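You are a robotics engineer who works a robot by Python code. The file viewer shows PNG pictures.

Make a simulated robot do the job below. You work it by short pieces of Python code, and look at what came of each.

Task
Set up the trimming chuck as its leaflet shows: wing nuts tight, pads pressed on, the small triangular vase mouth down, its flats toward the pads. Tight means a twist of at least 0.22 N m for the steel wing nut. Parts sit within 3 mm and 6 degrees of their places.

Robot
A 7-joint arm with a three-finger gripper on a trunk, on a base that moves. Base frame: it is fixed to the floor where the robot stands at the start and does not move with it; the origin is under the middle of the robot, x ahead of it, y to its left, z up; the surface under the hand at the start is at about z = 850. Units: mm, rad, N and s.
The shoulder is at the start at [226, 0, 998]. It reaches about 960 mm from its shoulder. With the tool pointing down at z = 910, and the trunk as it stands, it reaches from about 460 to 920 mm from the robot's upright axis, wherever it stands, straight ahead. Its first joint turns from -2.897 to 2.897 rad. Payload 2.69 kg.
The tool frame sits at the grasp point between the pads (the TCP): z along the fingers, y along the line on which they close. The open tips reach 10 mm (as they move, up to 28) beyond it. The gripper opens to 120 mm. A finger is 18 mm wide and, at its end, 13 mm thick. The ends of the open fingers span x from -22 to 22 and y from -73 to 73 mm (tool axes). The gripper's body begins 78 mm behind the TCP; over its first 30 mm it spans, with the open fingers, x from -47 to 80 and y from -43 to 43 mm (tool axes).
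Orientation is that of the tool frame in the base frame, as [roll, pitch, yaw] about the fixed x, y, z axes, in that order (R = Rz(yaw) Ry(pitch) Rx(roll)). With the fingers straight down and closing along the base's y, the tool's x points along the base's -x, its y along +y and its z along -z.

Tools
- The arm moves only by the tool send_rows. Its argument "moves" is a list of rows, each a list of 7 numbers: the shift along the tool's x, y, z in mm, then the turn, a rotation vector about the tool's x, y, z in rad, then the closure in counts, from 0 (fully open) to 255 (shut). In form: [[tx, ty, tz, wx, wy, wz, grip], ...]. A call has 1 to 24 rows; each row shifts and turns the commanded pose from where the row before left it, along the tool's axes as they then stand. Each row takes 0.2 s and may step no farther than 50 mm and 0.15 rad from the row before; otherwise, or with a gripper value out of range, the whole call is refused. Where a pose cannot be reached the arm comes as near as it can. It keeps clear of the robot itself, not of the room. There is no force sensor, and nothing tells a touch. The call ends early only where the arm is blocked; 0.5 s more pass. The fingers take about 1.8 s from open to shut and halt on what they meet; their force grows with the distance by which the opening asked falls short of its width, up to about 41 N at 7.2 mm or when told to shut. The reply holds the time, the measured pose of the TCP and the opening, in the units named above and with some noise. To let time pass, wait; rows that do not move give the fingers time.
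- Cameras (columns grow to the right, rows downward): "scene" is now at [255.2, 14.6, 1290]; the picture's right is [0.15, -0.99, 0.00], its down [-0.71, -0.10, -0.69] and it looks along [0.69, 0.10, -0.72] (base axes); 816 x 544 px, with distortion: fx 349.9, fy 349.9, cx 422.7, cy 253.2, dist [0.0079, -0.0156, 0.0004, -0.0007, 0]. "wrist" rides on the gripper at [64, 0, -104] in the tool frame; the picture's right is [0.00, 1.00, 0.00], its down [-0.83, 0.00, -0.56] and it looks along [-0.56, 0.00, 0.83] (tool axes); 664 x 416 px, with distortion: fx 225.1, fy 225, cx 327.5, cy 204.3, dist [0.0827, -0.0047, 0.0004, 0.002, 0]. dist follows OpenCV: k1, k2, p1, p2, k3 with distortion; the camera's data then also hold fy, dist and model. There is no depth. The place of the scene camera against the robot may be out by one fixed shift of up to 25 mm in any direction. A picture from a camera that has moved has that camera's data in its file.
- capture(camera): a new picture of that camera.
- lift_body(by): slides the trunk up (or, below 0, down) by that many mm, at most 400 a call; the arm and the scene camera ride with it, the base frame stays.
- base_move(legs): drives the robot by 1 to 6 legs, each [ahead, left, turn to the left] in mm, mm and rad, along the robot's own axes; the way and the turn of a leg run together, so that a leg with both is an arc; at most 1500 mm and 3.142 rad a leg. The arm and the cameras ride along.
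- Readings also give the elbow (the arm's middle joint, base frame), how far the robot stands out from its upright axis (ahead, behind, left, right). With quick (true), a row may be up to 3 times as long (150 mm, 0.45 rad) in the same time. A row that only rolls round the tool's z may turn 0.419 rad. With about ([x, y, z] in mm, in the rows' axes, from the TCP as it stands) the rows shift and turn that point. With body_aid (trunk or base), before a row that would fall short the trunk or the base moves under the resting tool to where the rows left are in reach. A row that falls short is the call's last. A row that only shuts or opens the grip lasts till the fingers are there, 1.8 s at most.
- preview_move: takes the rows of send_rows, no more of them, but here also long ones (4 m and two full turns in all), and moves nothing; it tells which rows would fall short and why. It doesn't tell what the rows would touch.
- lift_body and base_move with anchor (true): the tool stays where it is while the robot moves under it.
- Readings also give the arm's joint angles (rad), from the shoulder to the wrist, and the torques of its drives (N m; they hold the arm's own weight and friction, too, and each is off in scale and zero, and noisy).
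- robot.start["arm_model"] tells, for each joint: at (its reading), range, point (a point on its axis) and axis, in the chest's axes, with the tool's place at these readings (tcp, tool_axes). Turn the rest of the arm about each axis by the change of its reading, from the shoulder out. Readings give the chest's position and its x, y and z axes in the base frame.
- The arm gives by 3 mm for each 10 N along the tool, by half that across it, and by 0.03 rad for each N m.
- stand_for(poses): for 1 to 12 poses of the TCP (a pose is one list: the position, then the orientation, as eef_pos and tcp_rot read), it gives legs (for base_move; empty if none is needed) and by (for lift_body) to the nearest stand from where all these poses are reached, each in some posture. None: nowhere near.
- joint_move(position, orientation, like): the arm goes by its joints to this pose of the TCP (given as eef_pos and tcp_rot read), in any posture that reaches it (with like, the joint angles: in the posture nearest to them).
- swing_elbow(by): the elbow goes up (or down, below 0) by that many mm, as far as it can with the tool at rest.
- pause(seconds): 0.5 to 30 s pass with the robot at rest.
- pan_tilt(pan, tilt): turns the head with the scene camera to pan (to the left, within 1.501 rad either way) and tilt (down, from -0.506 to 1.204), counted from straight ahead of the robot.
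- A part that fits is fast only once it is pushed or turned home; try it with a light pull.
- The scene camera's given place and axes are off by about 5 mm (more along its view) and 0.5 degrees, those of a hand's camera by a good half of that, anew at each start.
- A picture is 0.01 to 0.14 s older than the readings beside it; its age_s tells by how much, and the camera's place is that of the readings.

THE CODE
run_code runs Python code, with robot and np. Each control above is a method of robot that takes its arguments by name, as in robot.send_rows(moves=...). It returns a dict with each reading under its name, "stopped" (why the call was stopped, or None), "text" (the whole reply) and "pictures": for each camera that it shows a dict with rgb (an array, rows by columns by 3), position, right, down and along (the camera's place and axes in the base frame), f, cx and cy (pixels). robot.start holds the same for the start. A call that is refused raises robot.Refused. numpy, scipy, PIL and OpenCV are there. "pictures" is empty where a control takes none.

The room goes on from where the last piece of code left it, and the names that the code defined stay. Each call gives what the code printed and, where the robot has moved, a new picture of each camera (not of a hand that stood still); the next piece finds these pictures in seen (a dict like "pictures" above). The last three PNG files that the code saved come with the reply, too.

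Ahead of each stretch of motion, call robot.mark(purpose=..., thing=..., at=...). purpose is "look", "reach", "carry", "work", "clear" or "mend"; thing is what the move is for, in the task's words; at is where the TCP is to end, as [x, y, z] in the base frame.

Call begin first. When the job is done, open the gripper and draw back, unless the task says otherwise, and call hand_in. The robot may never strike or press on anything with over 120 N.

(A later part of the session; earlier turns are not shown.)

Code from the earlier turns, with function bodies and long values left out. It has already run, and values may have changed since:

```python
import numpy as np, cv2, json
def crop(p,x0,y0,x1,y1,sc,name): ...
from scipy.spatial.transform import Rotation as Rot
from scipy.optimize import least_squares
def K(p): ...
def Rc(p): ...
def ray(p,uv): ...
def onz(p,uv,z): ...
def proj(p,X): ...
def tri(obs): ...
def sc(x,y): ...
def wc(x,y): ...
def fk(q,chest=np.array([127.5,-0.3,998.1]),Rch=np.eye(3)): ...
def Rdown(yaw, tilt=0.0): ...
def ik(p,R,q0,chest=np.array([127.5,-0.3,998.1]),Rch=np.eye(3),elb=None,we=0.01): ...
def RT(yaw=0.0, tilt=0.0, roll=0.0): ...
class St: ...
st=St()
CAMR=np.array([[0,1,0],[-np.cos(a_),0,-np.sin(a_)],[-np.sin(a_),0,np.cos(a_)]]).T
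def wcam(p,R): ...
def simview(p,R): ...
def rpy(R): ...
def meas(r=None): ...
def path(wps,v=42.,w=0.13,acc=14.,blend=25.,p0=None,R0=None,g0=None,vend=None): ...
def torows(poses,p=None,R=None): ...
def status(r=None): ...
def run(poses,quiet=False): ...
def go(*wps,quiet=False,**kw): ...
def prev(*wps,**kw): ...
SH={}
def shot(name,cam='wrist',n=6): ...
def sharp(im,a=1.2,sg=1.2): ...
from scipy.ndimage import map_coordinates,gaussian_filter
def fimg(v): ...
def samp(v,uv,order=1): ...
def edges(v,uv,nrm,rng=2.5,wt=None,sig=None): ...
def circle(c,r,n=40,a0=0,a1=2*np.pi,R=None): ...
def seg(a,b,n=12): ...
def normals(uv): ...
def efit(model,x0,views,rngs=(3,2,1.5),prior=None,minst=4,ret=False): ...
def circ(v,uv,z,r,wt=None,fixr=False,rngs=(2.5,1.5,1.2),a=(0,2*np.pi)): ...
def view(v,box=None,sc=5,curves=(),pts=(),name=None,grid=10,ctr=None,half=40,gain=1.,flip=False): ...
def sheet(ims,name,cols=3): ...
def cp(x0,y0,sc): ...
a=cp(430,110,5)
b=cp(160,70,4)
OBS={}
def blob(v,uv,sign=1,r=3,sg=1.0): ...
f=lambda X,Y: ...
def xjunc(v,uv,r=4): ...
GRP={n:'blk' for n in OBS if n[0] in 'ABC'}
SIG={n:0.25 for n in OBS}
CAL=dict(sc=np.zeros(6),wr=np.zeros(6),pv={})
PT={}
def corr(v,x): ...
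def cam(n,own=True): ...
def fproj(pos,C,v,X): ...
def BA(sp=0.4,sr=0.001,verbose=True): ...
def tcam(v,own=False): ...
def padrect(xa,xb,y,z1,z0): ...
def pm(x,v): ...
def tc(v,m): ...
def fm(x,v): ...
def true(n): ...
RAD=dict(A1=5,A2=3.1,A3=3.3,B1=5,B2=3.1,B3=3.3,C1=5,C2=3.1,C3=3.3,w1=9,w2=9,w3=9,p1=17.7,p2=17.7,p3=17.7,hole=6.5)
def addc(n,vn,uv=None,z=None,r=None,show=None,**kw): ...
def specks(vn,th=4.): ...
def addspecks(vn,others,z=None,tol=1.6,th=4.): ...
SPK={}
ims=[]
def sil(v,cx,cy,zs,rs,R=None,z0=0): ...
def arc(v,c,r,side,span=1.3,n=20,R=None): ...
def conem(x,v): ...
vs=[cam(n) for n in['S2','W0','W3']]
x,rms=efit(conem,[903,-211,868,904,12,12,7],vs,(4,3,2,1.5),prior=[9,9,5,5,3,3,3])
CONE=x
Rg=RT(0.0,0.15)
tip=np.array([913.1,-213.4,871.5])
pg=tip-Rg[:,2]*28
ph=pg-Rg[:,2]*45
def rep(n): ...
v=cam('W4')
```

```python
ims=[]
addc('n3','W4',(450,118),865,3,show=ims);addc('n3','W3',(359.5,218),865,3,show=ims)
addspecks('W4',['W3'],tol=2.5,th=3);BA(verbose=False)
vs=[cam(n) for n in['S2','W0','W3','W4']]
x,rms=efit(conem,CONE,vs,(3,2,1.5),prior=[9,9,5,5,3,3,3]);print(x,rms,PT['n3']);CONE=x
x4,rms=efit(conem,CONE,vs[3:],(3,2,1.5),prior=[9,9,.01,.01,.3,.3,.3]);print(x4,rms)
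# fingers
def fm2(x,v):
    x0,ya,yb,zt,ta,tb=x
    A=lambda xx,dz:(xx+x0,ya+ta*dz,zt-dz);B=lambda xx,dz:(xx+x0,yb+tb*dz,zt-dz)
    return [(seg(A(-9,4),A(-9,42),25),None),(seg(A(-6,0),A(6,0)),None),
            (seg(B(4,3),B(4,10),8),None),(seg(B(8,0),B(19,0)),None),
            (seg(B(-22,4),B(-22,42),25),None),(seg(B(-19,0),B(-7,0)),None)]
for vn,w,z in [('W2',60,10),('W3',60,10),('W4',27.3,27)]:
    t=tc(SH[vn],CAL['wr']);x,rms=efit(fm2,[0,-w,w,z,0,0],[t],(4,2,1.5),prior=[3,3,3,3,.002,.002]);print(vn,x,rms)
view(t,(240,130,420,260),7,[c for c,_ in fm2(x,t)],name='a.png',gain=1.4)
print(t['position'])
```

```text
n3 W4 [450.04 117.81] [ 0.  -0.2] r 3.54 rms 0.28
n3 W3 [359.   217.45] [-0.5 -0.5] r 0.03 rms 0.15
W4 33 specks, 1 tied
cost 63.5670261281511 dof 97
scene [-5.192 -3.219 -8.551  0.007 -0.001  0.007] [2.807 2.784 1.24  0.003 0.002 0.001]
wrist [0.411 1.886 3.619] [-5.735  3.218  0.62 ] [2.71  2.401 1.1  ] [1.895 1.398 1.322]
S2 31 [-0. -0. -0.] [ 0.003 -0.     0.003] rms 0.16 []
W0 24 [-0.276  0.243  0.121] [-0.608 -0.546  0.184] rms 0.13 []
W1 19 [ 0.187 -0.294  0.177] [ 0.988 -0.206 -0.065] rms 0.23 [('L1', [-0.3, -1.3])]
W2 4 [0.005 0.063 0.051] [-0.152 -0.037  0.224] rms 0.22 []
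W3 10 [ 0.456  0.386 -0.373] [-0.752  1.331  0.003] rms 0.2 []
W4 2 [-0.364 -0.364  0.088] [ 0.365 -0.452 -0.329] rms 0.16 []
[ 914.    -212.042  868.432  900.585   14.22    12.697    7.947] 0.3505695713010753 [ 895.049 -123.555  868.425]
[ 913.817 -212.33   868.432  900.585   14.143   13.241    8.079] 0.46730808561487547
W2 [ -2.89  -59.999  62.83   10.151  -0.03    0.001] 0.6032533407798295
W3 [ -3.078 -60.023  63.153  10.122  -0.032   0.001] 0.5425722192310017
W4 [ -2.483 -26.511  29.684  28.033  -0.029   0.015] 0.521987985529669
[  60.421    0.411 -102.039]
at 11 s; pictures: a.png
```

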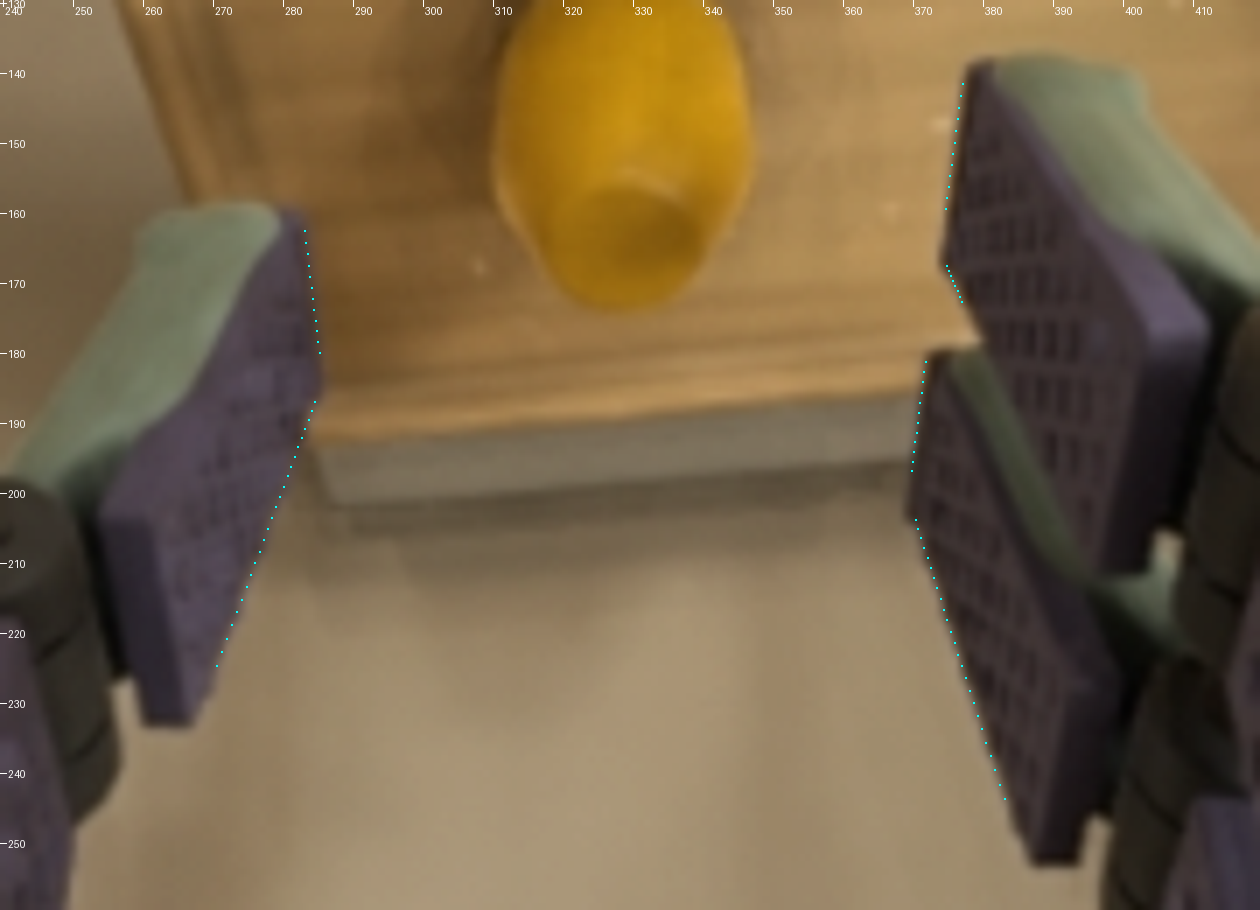

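```python
def GMfit():
    ps=[];rs=[]
    for n,d in SH.items():
        if n[0]=='W': ps.append((d['position']-d['tcp'])@d['R']);rs.append(Rot.from_matrix(CAMR.T@d['R'].T@Rc(d)).as_rotvec())
    ps=np.array(ps);rs=np.array(rs)
    return ps.mean(0),CAMR@Rot.from_rotvec(rs.mean(0)).as_matrix(),ps.std(0),rs.mean(0),rs.std(0)
GMp,GMR,*o=GMfit();print(GMp,o)
GRIP=[np.array([328.4,173.2]),128.]
def mount(wr=None):
    wr=CAL['wr'] if wr is None else wr
    R=GMR@Rot.from_rotvec(wr[3:]).as_matrix()
    d=R@np.array([(GRIP[0][0]-327.5)/225.1/1.0016,(GRIP[0][1]-204.3)/225./1.0016,1]);return np.array([0,0,28.])-d*GRIP[1]/d[2],R
def tool(n):
    v=cam(n) if isinstance(n,str) else n;mp,mR=mount();R=Rc(v)@mR.T;return v['position']-R@mp,R
def tcam(n):
    d=dict(cam(n));mp,mR=mount();d.update(position=mp,right=mR[:,0],down=mR[:,1],along=mR[:,2]);return d
def rep(n):
    p,R=tool(n);print(n,'tool',p.round(2),'tool-cmd',(p-SH[n]['cp']).round(2),(Rot.from_matrix(R@SH[n]['cR'].T).as_rotvec()*1000).round(1),'| read-tool',(SH[n]['tcp']-p).round(1))
from scipy.sparse import lil_matrix
def BA(sp=0.4,sr=0.001,verbose=False):
    global GMp,GMR
    GMp,GMR=GMfit()[:2]
    names=[n for n in OBS if len(OBS[n])>1];vs=sorted({v for n in names for v in OBS[n]});gs=sorted(set(GRP.values()))
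    for n in names:
        if n not in PT: PT[n]=tri([(cam(v),u) for v,u in OBS[n].items()])[0]
    x0=np.r_[CAL['sc'],CAL['wr'],np.concatenate([CAL['pv'].get(v,np.zeros(6)) for v in vs]),np.concatenate([PT[n] for n in names])]
    C0={v:Rc(SH[v]) for v in vs};ix={v:[i for i,n in enumerate(names) if v in OBS[n]] for v in vs}
    U={v:np.array([OBS[names[i]][v] for i in ix[v]]) for v in vs};Sg={v:np.array([SIG.get((names[i],v),SIG.get(names[i],0.3)) for i in ix[v]]) for v in vs}
    gi={g:[i for i,n in enumerate(names) if GRP.get(n)==g] for g in gs};nW=sum(n[0]=='W' for n in SH)
    def parts(x):
        P=x[12+6*len(vs):].reshape(-1,3);o={};Rm=Rot.from_rotvec(x[:12+6*len(vs)].reshape(-1,6)[:,3:]).as_matrix()
        for k,v in enumerate(vs):
            j=0 if v[0]=='S' else 1;m=x[6*j:6*j+6];pv=x[12+6*k:18+6*k]
            pos=SH[v]['position']+C0[v]@m[:3];C=C0[v]@Rm[j];pos=pos+C@pv[:3];C=C@Rm[2+k]
            o[v]=fproj(pos,C,SH[v],P[ix[v]])-U[v]
        return o,P
    def res(x):
        o,P=parts(x);r=[(o[v]/Sg[v][:,None]).ravel() for v in vs];r=[np.sign(t)*np.sqrt(4*np.log1p(t*t/4)) for t in r]
        r+=[x[:3]/15,x[3:6]/0.009,x[6:9]/3,x[9:12]/0.006,(GMp+GMR@x[6:9]-mount(x[6:12])[0])/np.hypot(0.5,1/np.sqrt(nW))]
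        for k,v in enumerate(vs): r.append(x[12+6*k:18+6*k]/(np.r_[[sp]*3,[sr]*3] if v[0]=='W' else np.r_[[0.15]*3,[0.0003]*3]))
        for g in gs:
            if len(gi[g])>1: z=P[gi[g],2];r.append((z-z.mean())/0.1)
        return np.concatenate(r)
    o=least_squares(res,x0,x_scale='jac',max_nfev=25,ftol=1e-5);x=o.x
    CAL['sc']=x[:6];CAL['wr']=x[6:12]
    for k,v in enumerate(vs): CAL['pv'][v]=x[12+6*k:18+6*k]
    rr,P=parts(x)
    for n,p in zip(names,P): PT[n]=p
    sd=np.sqrt(np.diag(np.linalg.pinv(o.jac.T@o.jac)))
    print('cost',round(2*o.cost,1),'dof',len(o.fun)-len(x),'scene',CAL['sc'][:3],CAL['sc'][3:]*1000);print('wrist',CAL['wr'][:3],CAL['wr'][3:]*1000,'sd',sd[6:9],sd[9:12]*1000,'mount',mount()[0],GMp+GMR@x[6:9])
    for v in vs: print(v,len(ix[v]),CAL['pv'][v][:3].round(2),(CAL['pv'][v][3:]*1000).round(1),'rms',np.sqrt((rr[v]**2).mean()).round(2),[(names[i],rr[v][k].round(1).tolist()) for k,i in enumerate(ix[v]) if np.abs(rr[v][k]).max()>3*Sg[v][k]])
    if verbose:
        for i,n in enumerate(names):
            if n[0]!='s': print(n,PT[n].round(2),sd[12+6*len(vs)+3*i:][:3].round(2))
OBS['n3']['W3']=np.array([359.3,218.]);SIG['n3']=0.6
for n in ['L1','L2','L4','L5']: SIG[n]=0.6
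BA(verbose=True)
vs=[cam(n) for n in['S2','W0','W3','W4']]
x,rms=efit(conem,CONE,vs,(3,2,1.5),prior=[9,9,5,5,3,3,3]);print(x,rms,PT['s1']);CONE=x
for n in SH:
    if n[0]=='W': rep(n)
```

```text
[  63.571    0.543 -103.327] [array([0.904, 1.105, 0.854]), array([ 0.001,  0.001, -0.004]), array([0.001, 0.001, 0.001])]
cost 47.2 dof 100 scene [-4.405 -0.667 -8.878] [5.667 1.241 6.473]
wrist [-1.541 -1.059  3.161] [-5.528  2.881  1.277] sd [0.673 0.698 0.6  ] [1.903 1.383 1.254] mount [  62.901   -1.121 -100.   ] [  62.691   -0.998 -100.112]
S2 31 [-0. -0. -0.] [0. 0. 0.] rms 0.16 []
W0 24 [-0.33  0.27  0.25] [-0.6 -0.8  0.1] rms 0.14 []
W1 19 [ 0.27 -0.27  0.14] [0.7 0.1 0.2] rms 0.32 [('L1', [-0.4, -1.8])]
W2 4 [0.01 0.06 0.04] [-0.1  0.   0. ] rms 0.19 []
W3 10 [ 0.37  0.25 -0.38] [-0.4  1.1 -0. ] rms 0.16 []
W4 2 [-0.3  -0.25  0.02] [ 0.2 -0.3 -0.3] rms 0.14 []
A1 [599.51 -27.92 874.13] [0.74 0.75 0.85]
A2 [620.2  -13.4  874.14] [0.76 0.75 0.86]
A3 [640.05   0.47 874.12] [0.78 0.75 0.86]
B1 [642.73 -97.58 874.12] [0.77 0.77 0.86]
B2 [ 645.84 -122.68  874.1 ] [0.77 0.79 0.86]
B3 [ 648.54 -146.46  874.11] [0.78 0.8  0.86]
C1 [ 654.29 -198.66  874.12] [0.85 0.82 0.86]
C2 [ 657.4  -223.84  874.12] [0.87 0.85 0.86]
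C3 [ 660.44 -247.78  874.12] [0.87 0.86 0.86]
w1 [490.55 -25.2  861.11] [1.15 0.97 2.34]
w2 [ 520.32 -117.79  857.65] [1.03 0.83 1.84]
w3 [ 803.38 -228.34  856.97] [1.14 1.02 1.35]
hole [581.9  271.42 870.65] [1.01 1.17 1.36]
p1 [531.31   0.9  874.6 ] [0.72 0.75 0.8 ]
p2 [704.89 -58.95 874.56] [0.75 0.77 0.8 ]
p3 [597.81 101.65 867.  ] [0.89 0.81 1.2 ]
L1 [771.35 326.43 936.25] [2.68 1.12 1.8 ]
L2 [784.55 225.94 935.23] [2.85 1.06 1.96]
L4 [ 826.77  231.04 1012.62] [2.42 1.05 1.3 ]
L5 [ 819.43  331.52 1010.12] [3.23 1.21 1.46]
cap [ 715.58 -247.75  874.74] [0.8  0.82 1.18]
col [ 827.07 -213.18  867.2 ] [1.37 0.86 1.6 ]
n2 [ 755.67 -175.43  864.31] [0.96 0.79 1.53]
n3 [ 892.39 -125.79  867.61] [1.3  1.33 2.18]
[ 911.378 -214.197  866.724  898.99    14.074   12.961    8.034] 0.3700816472838862 [ 559.449 -116.832  856.945]
W0 tool [ 483.98 -115.49 1073.  ] tool-cmd [-0.22 -0.09  0.  ] [-0.6 -0.2 -1.4] | read-tool [ 0.2  0.1 -0. ]
W1 tool [ 546.15  199.79 1035.94] tool-cmd [ 1.15 -0.21  0.94] [-2.2  5.4 -3.7] | read-tool [-1.5  0.3 -1.3]
W2 tool [ 625.13  343.98 1075.64] tool-cmd [ 0.13 -1.02  0.64] [ 2.3 -2.7  1.4] | read-tool [ 0.2 -1.5  0.5]
W3 tool [ 745.08 -180.73 1009.8 ] tool-cmd [ 0.08 -0.73 -0.2 ] [ 6.4 -0.6  0.5] | read-tool [-0.6  0.8 -0.6]
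W4 tool [ 901.38 -214.31  945.53] tool-cmd [-0.81 -0.91  1.85] [ 1.7 -1.8 -0.5] | read-tool [ 0.2 -0.6  1. ]
at 11 s; pictures: none, as the robot has not moved
```

```python
def G(w): return int(np.clip(round(255*(1-w/120.5)),0,255))
def grip(g,quiet=False): return run([(st.p.copy(),st.R.copy(),g)],quiet)
NW=[5]
def wshot(scene=False):
    n='W%d'%NW[0];shot(n)
    if scene: shot('S%d'%NW[0],'scene')
    NW[0]+=1;rep(n);return n
tip=np.array([911.4,-214.2,872.]);pg=tip-Rg[:,2]*28+[0.8,0.9,-1.3]
r=go((pg,Rg,G(44)),v=20,acc=8)
n=wshot();v=cam(n)
x,rms=efit(conem,CONE,[v],(3,2,1.5),prior=[9,9,.01,.01,.3,.3,.3]);p,R=tool(n);print(x,rms,'cone in tool',(np.array([x[0],x[1],876])-p)@R)
view(v,(230,90,430,260),5,name='a.png',gain=1.3,grid=20,curves=[c for c,_ in conem(x,v)])
```

```text
t 12.3 pos [ 905.9 -215.   898.8] err [-2.116 -1.7    0.414] roterr [ 0.002 -0.001 -0.   ] w 43.8 stop None
  q [-0.07, 1.801, 1.618, 0.77, 1.473, 1.59, 2.442] tau [0.03, 34.17, -8.65, -1.42, 0.26, -0.24, 0.13] chest z 996.3
W5 tool [ 907.43 -215.59  898.11] tool-cmd [-0.59 -2.29 -0.28] [ 0.7 -0.4  0.8] | read-tool [-1.5  0.6  0.7]
[ 910.561 -214.689  866.723  898.991   13.86    13.128    8.086] 0.4133041148526986 cone in tool [ 0.216  0.882 22.329]
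at 12 s; pictures: scene, wrist, a.png
```

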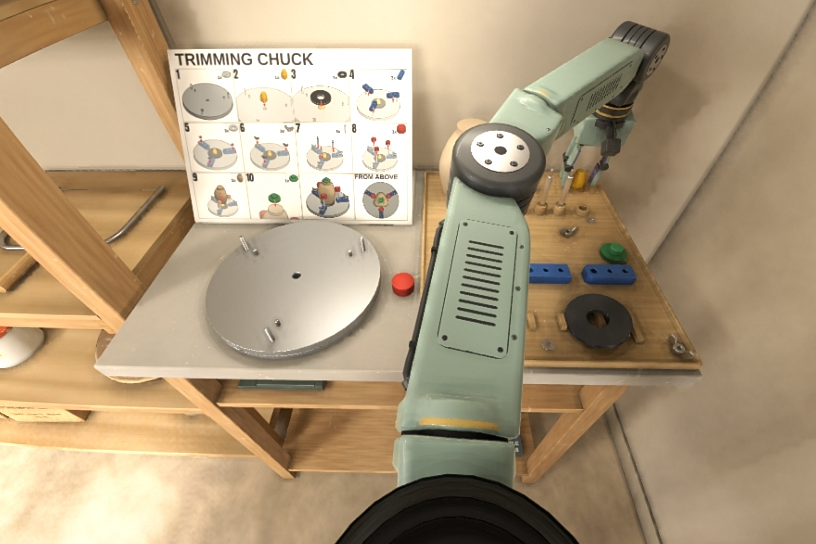

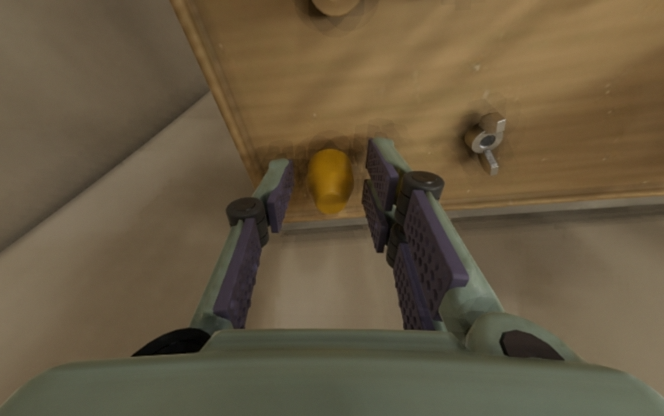

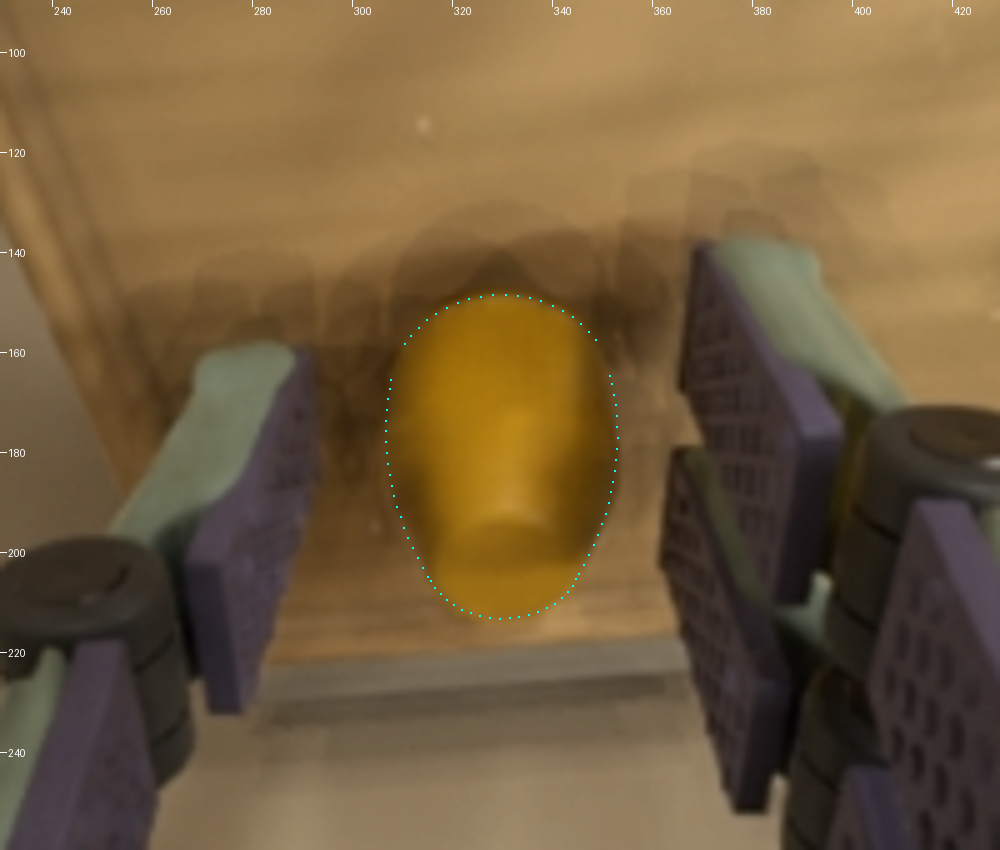

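```python
r=grip(G(18))
n=wshot();v=cam(n)
x,rms=efit(conem,CONE,[v],(3,2,1.5),prior=[9,9,.01,.01,.3,.3,.3]);p,R=tool(n);print(x,rms,'cone in tool',(np.array([x[0],x[1],876])-p)@R)
im1=view(v,(260,120,400,240),5,gain=1.3,grid=20,curves=[c for c,_ in conem(x,v)])
assert 21<r['gripper_width']<29
Rh=RT(0.25,0.15)
pegT=(np.array([x[0],x[1],857.])-p)@R;print('peg bottom in tool',pegT)
ph=np.array([581.9,271.4,870.7+30])-Rh@pegT
robot.mark(purpose='carry',thing='yellow centring cone',at=(ph-[0,0,40]).tolist())
r=go((st.p+[-12,0,118],Rg,None),([720,-150,1020],RT(0.05,0.15)),(ph+[10,-50,55],Rh),(ph,Rh),blend=50)
n=wshot(True)
sheet([im1,view(cam(n),(260,90,400,240),5,gain=1.3,grid=20),view(cam('S7'),ctr=[582,271,890],half=50,sc=6)],'a.png')
```

```text
t 13.2 pos [ 905.9 -215.1  898.7] err [-2.116 -1.8    0.314] roterr [ 0.002 -0.001 -0.   ] w 27.5 stop None
  q [-0.07, 1.801, 1.618, 0.77, 1.473, 1.59, 2.442] tau [0.08, 34.65, -9.45, -1.59, 0.24, -0.18, 0.09] chest z 996.3
W6 tool [ 907.43 -215.59  898.01] tool-cmd [-0.59 -2.29 -0.38] [ 0.7 -0.4  0.8] | read-tool [-1.5  0.5  0.7]
[ 910.904 -215.187  866.724  898.99    14.121   13.763    8.056] 0.476959175211239 cone in tool [-0.142  0.39  22.279]
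peg bottom in tool [ 2.704  0.376 41.065]
t 17.8 pos [577.9 270.1 939.4] err [-0.738 -0.079 -2.308] roterr [-0.002 -0.    -0.004] w 27.5 stop None
  q [-1.719, 1.761, 1.215, 2.0, 1.325, 1.679, 2.552] tau [0.22, 20.64, -13.02, -2.57, 0.24, -0.23, 0.05] chest z 997.1
W7 tool [578.85 269.54 940.78] tool-cmd [ 0.21 -0.64 -0.92] [-0.9 -1.7 -2.5] | read-tool [-1.   0.6 -1.4]
at 18 s; pictures: scene, wrist
```

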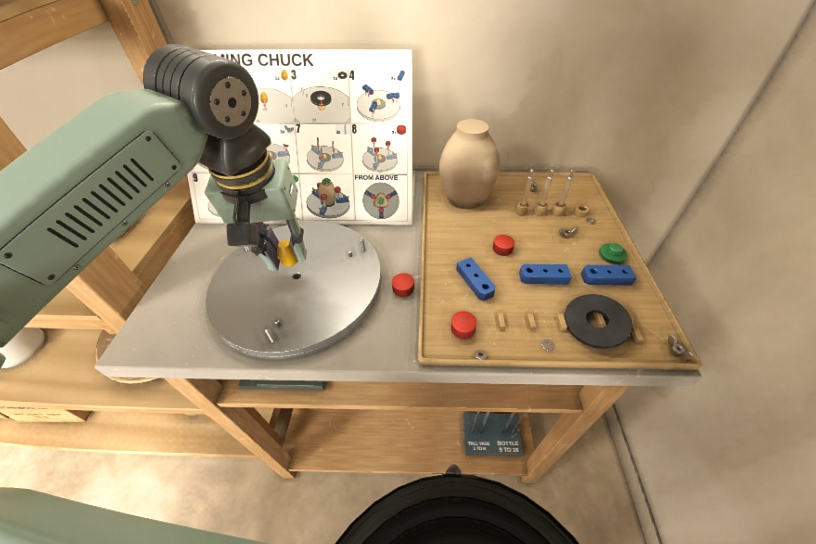

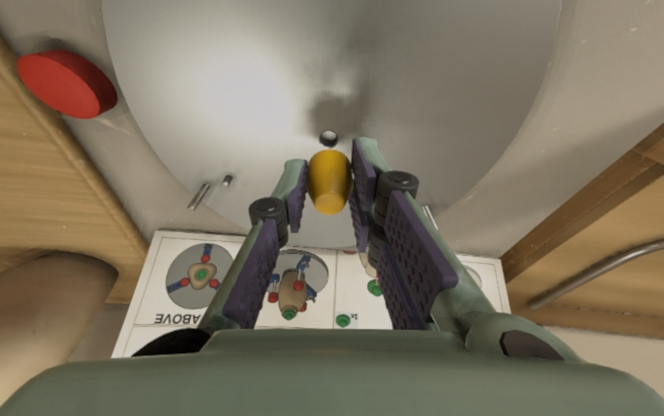

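```python
ims=[]
addc('hole','W7',show=ims);addc('p3','W7',show=ims);addc('p3','S7',show=ims);addc('hole','S7',show=ims)
for k in ['A1','B1','C1','p1','p2']: addc(k,'S7')
BA()
sheet([im1,view(cam('W7'),(260,110,400,230),5,gain=1.3,grid=20),view(cam('S7'),ctr=[582,271,890],half=40,sc=7.5),ims[0].resize((440,440))],'b.png',2)
```

```text
hole W7 [328.49 139.02] [-1.3 -0.9] r 6.55 rms 0.51
p3 W7 [60.78 89.52] [-3.7 -2.3] r 17.8 rms 0.18
p3 S7 [402.44 281.  ] [ 0.  -0.1] r 17.81 rms 0.22
hole S7 [296.17 275.91] [ 0.1 -0.2] r 6.2 rms 0.23
A1 S7 [484.99 286.19] [-0.  0.] r 4.97 rms 0.15
B1 S7 [529.02 269.96] [-0.1 -0.1] r 5.0 rms 0.19
C1 S7 [592.83 270.98] [-0.1 -0.2] r 5.01 rms 0.21
p1 S7 [463.64 320.88] [-0.1 -0.2] r 17.94 rms 0.23
p2 S7 [503.85 241.1 ] [-0.2  0. ] r 17.94 rms 0.21
cost 53.5 dof 118 scene [-4.092 -0.163 -9.165] [5.847 0.78  5.905]
wrist [-1.467 -1.273  2.955] [-5.191  3.424  0.441] sd [0.614 0.643 0.56 ] [1.765 1.337 1.104] mount [  62.849   -1.196 -100.   ] [  62.59    -1.222 -100.048]
S2 31 [-0.01 -0.02  0.02] [ 0.1 -0.  -0. ] rms 0.16 []
S7 7 [ 0.01  0.02 -0.02] [-0.  0.  0.] rms 0.06 []
W0 24 [-0.47  0.29  0.23] [-0.7 -1.1  0.1] rms 0.14 []
W1 19 [ 0.02 -0.48  0.08] [ 1.  -0.3  0.3] rms 0.29 []
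W2 4 [0.01 0.04 0.03] [-0.1  0.   0.1] rms 0.19 []
W3 10 [ 0.38  0.25 -0.47] [-0.4  1.2  0. ] rms 0.16 []
W4 2 [-0.22 -0.28 -0.04] [ 0.3 -0.2 -0.2] rms 0.13 []
W7 2 [0.24 0.26 0.27] [-0.4  0.5 -0.3] rms 0.09 []
at 18 s; pictures: b.png
```

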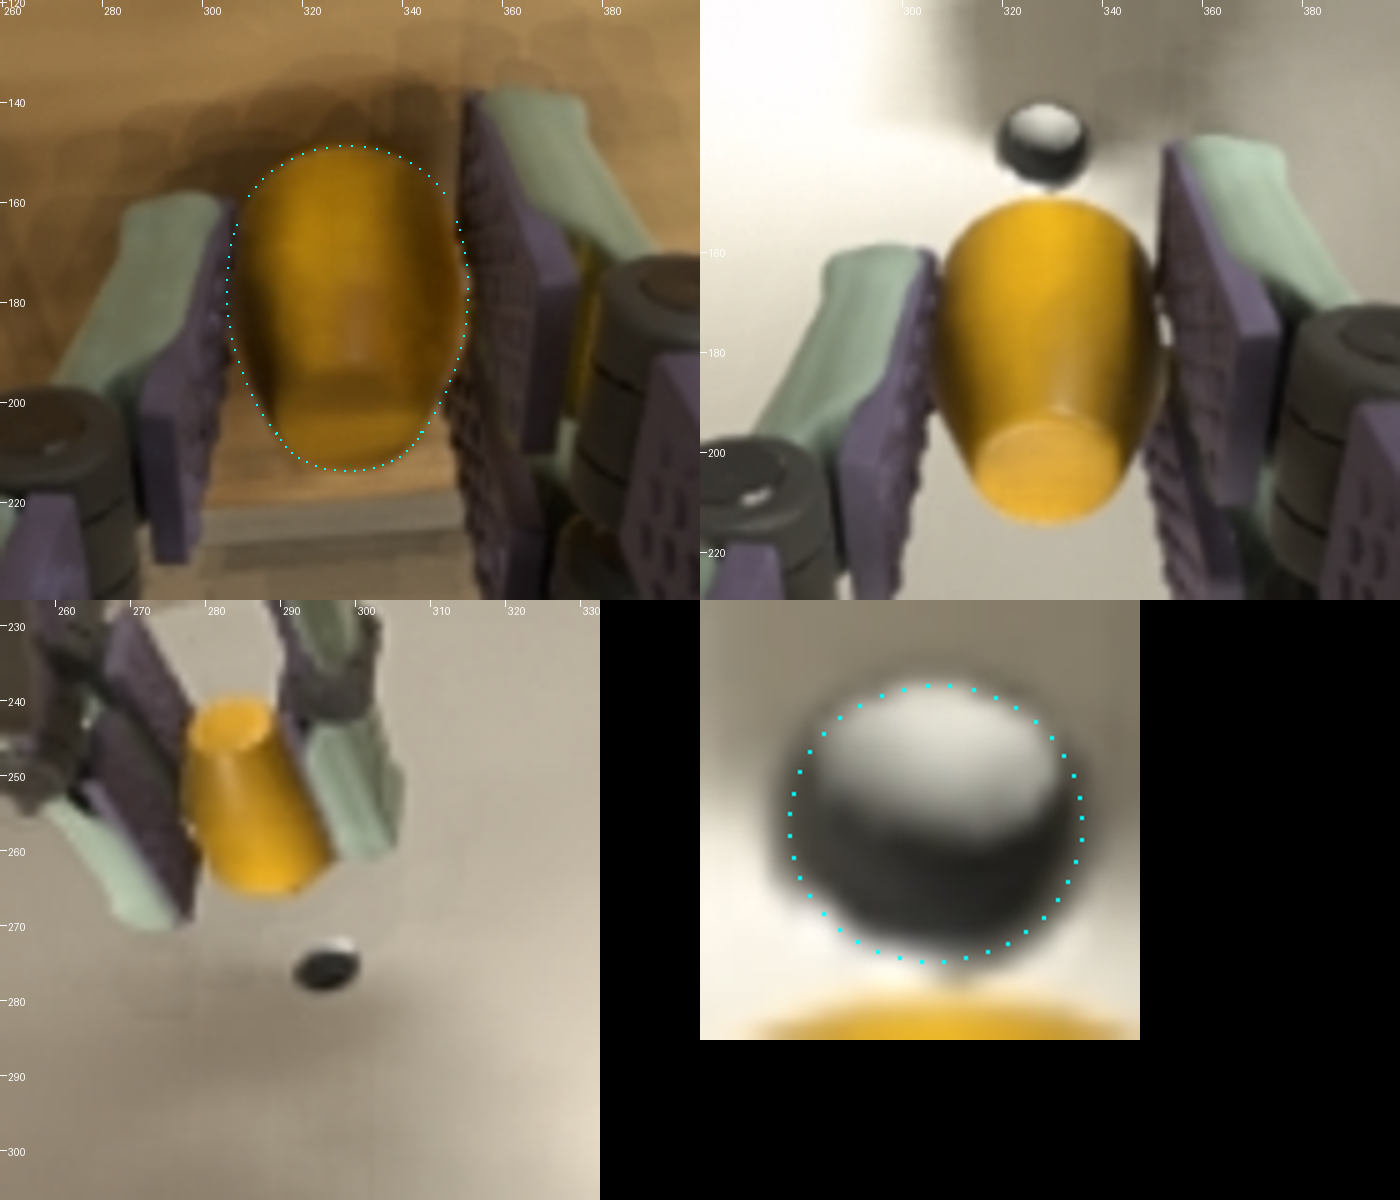

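```python
def vis(P,v,boxes):
    return P
def rimm(x,v):
    c=[x[0],x[1],x[2]]
    if v['f']>300: sp=[(-1.2,0.2),(1.5,2.6)] if v.get('nm')=='S7' else [(-1.2,1.6),(1.7,2.6)]
    elif v.get('nm')=='W7': sp=[(-2.35,-1.0),(-0.7,-0.45),(1.3,2.7)]
    else: sp=[(-2.6,0.8),(1.7,2.5)]
    return [(circle(c,x[3],int((b_-a_)*25),a_,b_),None) for a_,b_ in sp]
for n in SH: SH[n]['nm']=n
for vv in (['S2','W1'],['S7','W7'],['S2','S7','W1','W7']):
    x,rms=efit(rimm,[581.6,271.5,870.5,133],[cam(n) for n in vv],(5,3,2,1.5));print(vv,x,rms)
PL=x
for n in ['S2','S7','W1','W7']:
    print(n,efit(rimm,PL,[cam(n)],(3,2,1.5),prior=[9,9,.001,9]))
print(PT['hole'])
def Rtilt(a,b): return Rot.from_rotvec([a,b,0]).as_matrix()
def conem2(x,v):
    cx,cy,zb,ta,tb,h,r0,r1,r2,r3=x;R=Rtilt(ta,tb);t=np.linspace(0.05,0.95,24);rs=np.polyval(np.polyfit([0,.33,.66,1],[r0,r1,r2,r3],3),t)
    (A,B),psi=sil(v,cx,cy,h*t,rs,R,zb);o=np.array([cx,cy,zb])
    out=[(circle(o+R[:,2]*h,r3,30,R=R),None),(arc(v,o,r0,'near',1.1,R=R),None)]
    return out+[(A,None),(B,None)]
vs=[cam('W7'),cam('S7')];p,R=tool('W7');o=p+R@pegT+[0,0,9.7]
x,rms=efit(conem2,[*o,0,0,32.3,14,13.8,12,8],vs,(3,2,1.5),prior=[5,5,5,.03,.03,1,1,1,1,1]);print(o,x,rms)
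sheet([view(vs[0],(290,120,370,225),7,[c for c,_ in conem2(x,vs[0])]+[circle(PL[:3],7.2),circle(PL[:3],6.2)]),view(vs[1],(268,232,310,286),14,[c for c,_ in conem2(x,vs[1])]+[circle(PL[:3],7.2)])],'a.png')
view(vs[0],(90,0,580,260),3,[circle(PL[:3],PL[3],300)],name='b.png',grid=0);CO=x
```

```text
['S2', 'W1'] [581.071 271.239 872.244 133.092] 0.3698720731103597
['S7', 'W7'] [581.292 270.886 871.614 133.04 ] 0.2844949133818368
['S2', 'S7', 'W1', 'W7'] [581.325 271.051 871.704 133.099] 0.35054885092456856
S2 (array([581.619, 271.327, 871.704, 133.175]), np.float64(0.5034761992550317))
S7 (array([582.12 , 271.488, 871.704, 132.992]), np.float64(0.42251135338822043))
W1 (array([581.24 , 271.483, 871.704, 133.404]), np.float64(0.18045188630472037))
W7 (array([581.052, 270.815, 871.704, 132.913]), np.float64(0.1795346128407101))
[581.034 270.761 871.191]
[582.138 271.168 909.489] [579.419 270.288 910.24   -0.018   0.068  32.837  12.361  13.47   11.855   8.002] 0.5472092004527976
at 18 s; pictures: a.png, b.png
```

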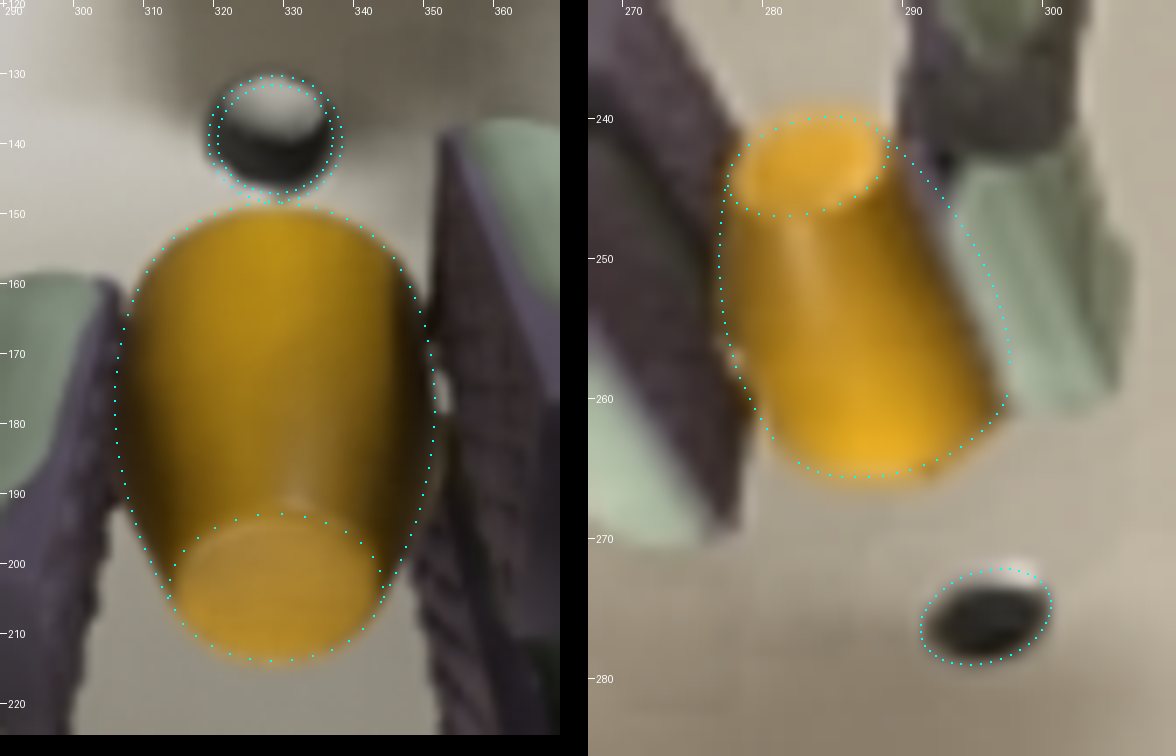

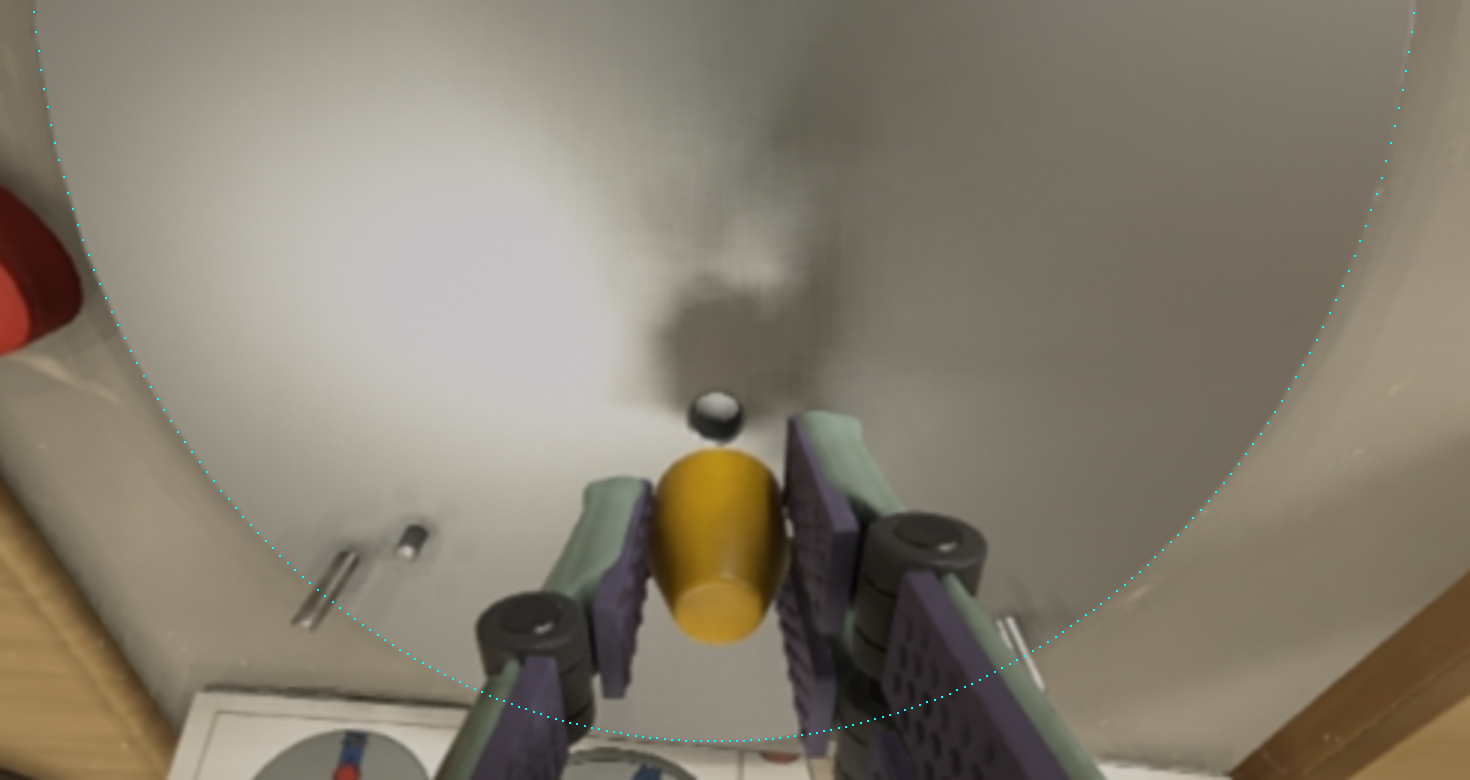

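```python
o1=circ(cam('W7'),(328.5,203),942,8)[0];o2=circ(cam('S7'),(282.7,243.3),942,8)[0]
print(tri([(cam('W7'),o1),(cam('S7'),o2)]))
p,R=tool('W7');bT=(np.array([910.9,-215.1,866.7])-tool('W6')[0])@tool('W6')[1];b7=p+R@bT;print(b7)
HOLE=np.array([581.1,270.85,871.5])
d=HOLE-b7;print(d)
p1=st.p+[d[0],d[1],d[2]+15];p2=st.p+[d[0],d[1],d[2]-0.5]
robot.mark(purpose='carry',thing='yellow centring cone',at=p2.tolist())
r=go((p1,None,None,14),(p2,None,None,4),acc=6,blend=3)
n=wshot(True);p,R=tool(n);print('cone bottom',p+R@bT)
sheet([view(cam(n),(260,110,400,230),5,gain=1.1,grid=20),view(cam('S8'),ctr=[582,271,880],half=40,sc=7.5)],'a.png',2)
```

```text
(array([581.824, 271.087, 942.654]), [array([-0. ,  0.2]), array([-0. ,  0.1])])
[582.469 271.218 909.491]
[ -1.369  -0.368 -37.991]
t 19.8 pos [577.6 269.3 902.6] err [ 0.331 -0.51  -0.617] roterr [ 0.    -0.003 -0.001] w 27.5 stop None
  q [-1.731, 1.714, 1.278, 2.054, 1.391, 1.635, 2.534] tau [0.35, 19.04, -12.16, -1.84, -0.06, -0.16, 0.15] chest z 997.1
W8 tool [577.86 268.82 903.82] tool-cmd [ 0.59 -0.99  0.6 ] [ 1.1 -2.9 -0.6] | read-tool [-0.3  0.5 -1.2]
cone bottom [581.565 270.124 872.524]
at 20 s; pictures: scene, wrist, a.png
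```

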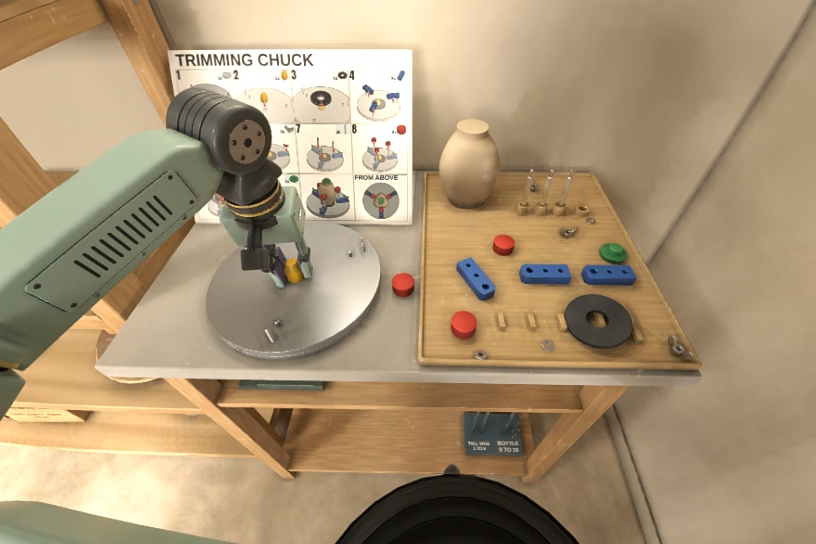

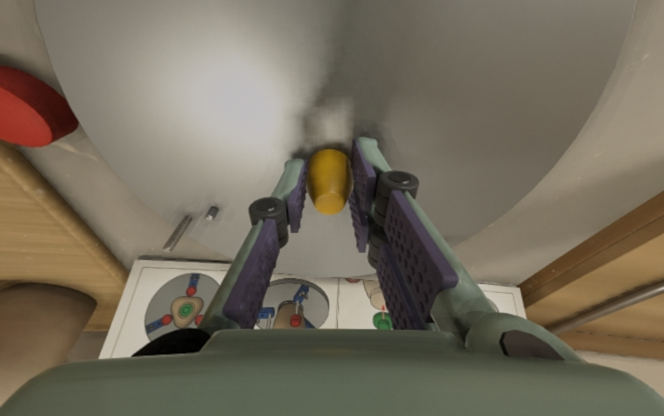

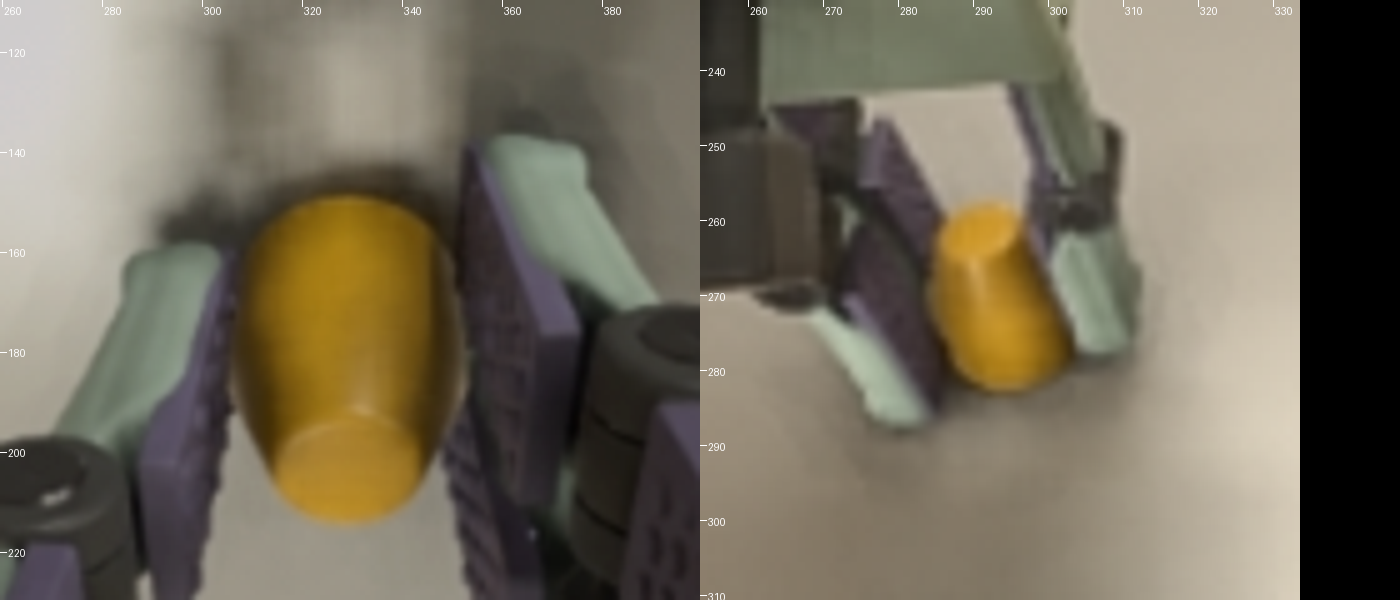

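```python
robot.mark(purpose='work',thing='yellow centring cone',at=(st.p-[0,0,2]).tolist())
r=go((st.p-[0,0,4],None,None,3),acc=6)
n=wshot();p,R=tool(n);print('cone bottom',p+R@bT)
def ringm(x,v):
    cx,cy,z,ta,tb,ro,ri,th=x;R=Rtilt(ta,tb);o=np.array([cx,cy,z])
    return [(arc(v,o,ro,'far',1.4,40,R),None),(arc(v,o-R[:,2]*th,ro,'near',1.3,40,R),None),(arc(v,o,ri,'near',1.3,20,R),None),(arc(v,o-R[:,2]*th,ri,'far',1.0,20,R),None)]
vs=[cam('S2'),cam('W0')]
c=tri([(vs[0],a(842,1050)),(vs[1],b(468,392))])[0];print(c)
x,rms=efit(ringm,[c[0],c[1],c[2],0,0,44,15,3],vs,(5,3,2,1.5),prior=[9,9,9,.1,.1,5,5,2]);print(x,rms);RING=x
sheet([view(v,ctr=x[:3],half=50,sc=7,curves=[c for c,_ in ringm(x,v)],gain=1.5) for v in vs],'a.png')
```

```text
t 20.5 pos [577.6 269.3 902.6] err [ 0.331 -0.51   3.383] roterr [ 0.    -0.003 -0.001] w 27.5 stop None
  q [-1.731, 1.712, 1.279, 2.054, 1.393, 1.634, 2.534] tau [-0.3, 16.57, -7.85, -1.26, 0.06, -0.04, 0.09] chest z 997.3
W9 tool [577.8  268.86 903.65] tool-cmd [ 0.53 -0.95  4.44] [ 1.5 -3.3 -0.6] | read-tool [-0.2  0.4 -1.1]
cone bottom [581.511 270.173 872.363]
[ 559.786 -188.219  873.925]
[ 562.574 -187.238  873.385   -0.195   -0.031   43.604   14.338    6.16 ] 0.4311960627677755
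at 21 s; pictures: scene, wrist, a.png
```

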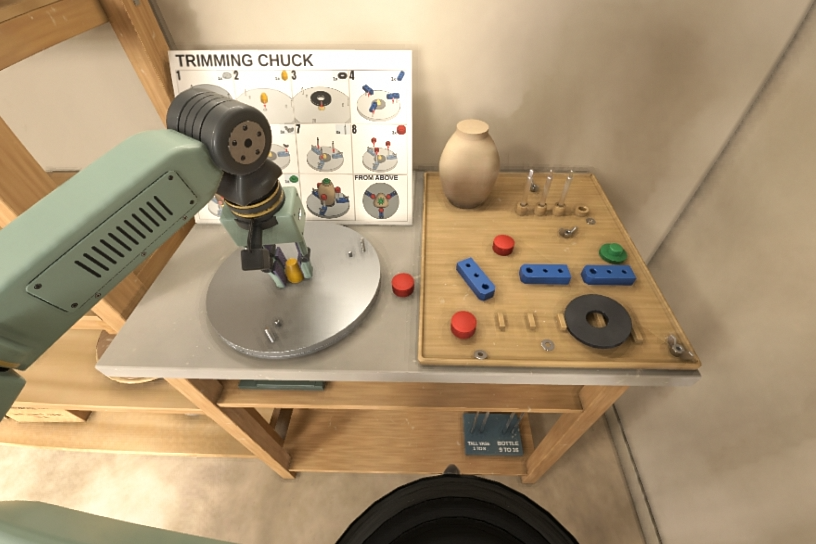

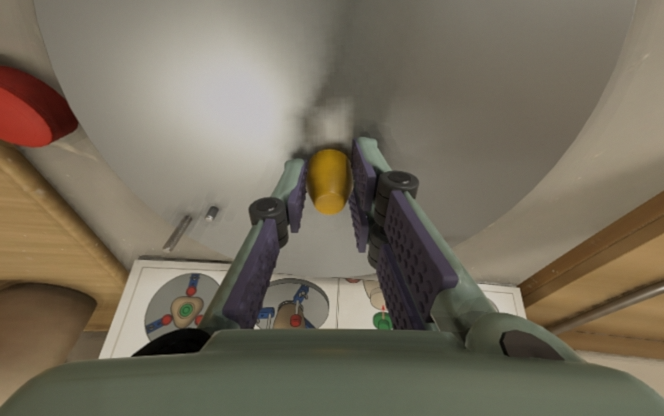

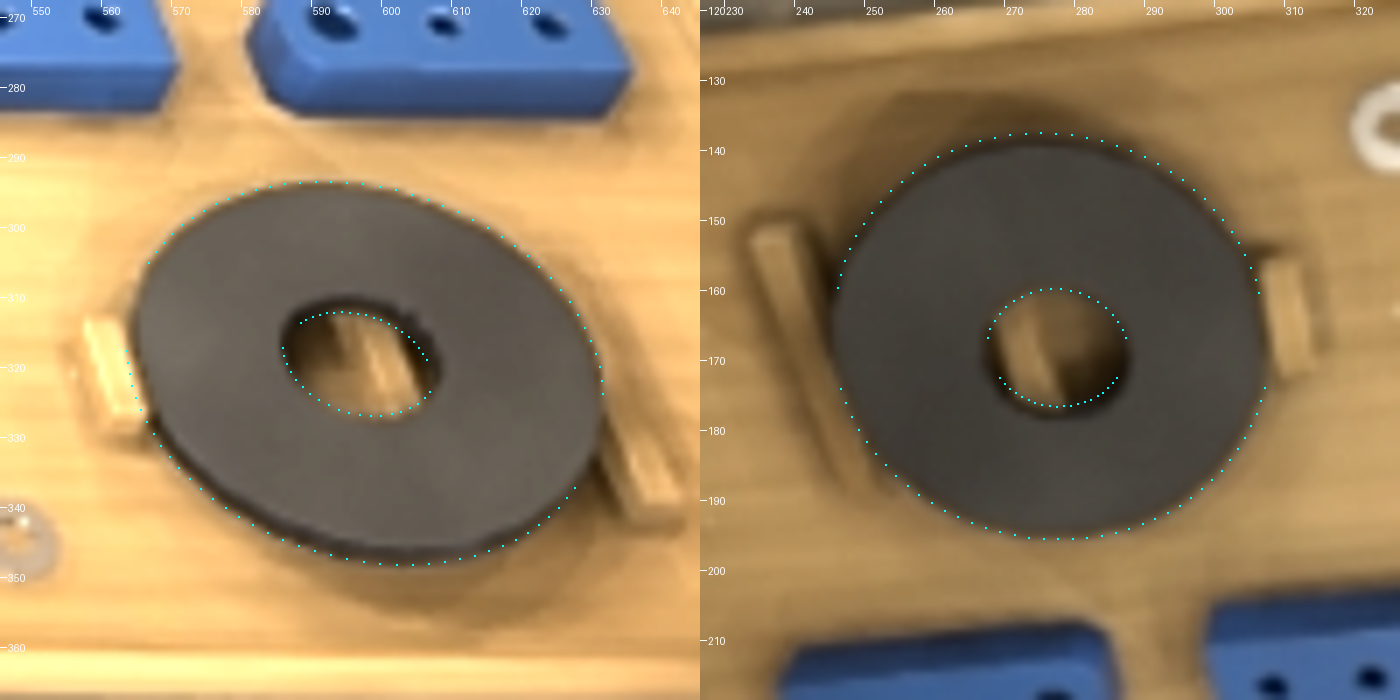

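```python
def ztip(w): return 28.2-(58-np.sqrt(58**2-((w-35.5)/2)**2))
def Rn(yaw,nrm):
    """tool with z=-nrm, nearest to RT(yaw)"""
    R=RT(yaw);z=-np.array(nrm)/np.linalg.norm(nrm);ax=np.cross(R[:,2],z);sn=np.linalg.norm(ax)
    return R if sn<1e-9 else Rot.from_rotvec(ax/sn*np.arcsin(sn)).as_matrix()@R
def release(w,ease=(0,0,0)):
    p=st.p+np.array(ease,float);ps=[]
    if np.linalg.norm(ease)>0: ps.append((p,st.R.copy(),st.g))
    return ps+[(p,st.R.copy(),G(w))],p
nr=Rtilt(*RING[3:5])[:,2];Rr=Rn(1.69,nr)
pgr=RING[:3]-nr*(5.5-ztip(88));phr=pgr+nr*45;print(pgr,phr)
ps,p=release(46,(0,0,3.8))
robot.mark(purpose='clear',thing='yellow centring cone',at=(p+[-4,0,60]).tolist())
run(ps,True)
robot.mark(purpose='reach',thing='black ring mat',at=pgr.tolist())
wps=[(p+[-4,0,68],RT(0.25,0.12),G(50)),(phr+[0,70,45],RT(1.6,-0.15),G(104)),(phr,Rr,G(104))]
prev(*wps,blend=45)
r=go(*wps,blend=45)
n=wshot(True);v=cam(n)
sheet([view(v,(200,40,460,240),4,[c for c,_ in ringm(RING,v)],gain=1.3,grid=20),view(cam('S10'),ctr=[582,271,880],half=40,sc=7.5)],'a.png',2)
```

```text
[ 562.063 -184.055  889.485] [ 560.66  -175.329  933.609]
17 rows every row is in reach
t 25.3 pos [ 560.2 -177.9  934.3] err [-0.46  -2.571  0.691] roterr [0. 0. 0.] w 103.8 stop None
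  q [-0.799, 1.881, 1.22, 2.197, 1.127, 1.461, -0.026] tau [-0.36, 16.17, -11.5, -3.38, -0.02, -0.44, 0.12] chest z 997.3
W10 tool [ 561.25 -177.64  935.07] tool-cmd [ 0.59 -2.31  1.47] [1.6 2.2 3.1] | read-tool [-1.1 -0.3 -0.8]
at 25 s; pictures: scene, wrist
```

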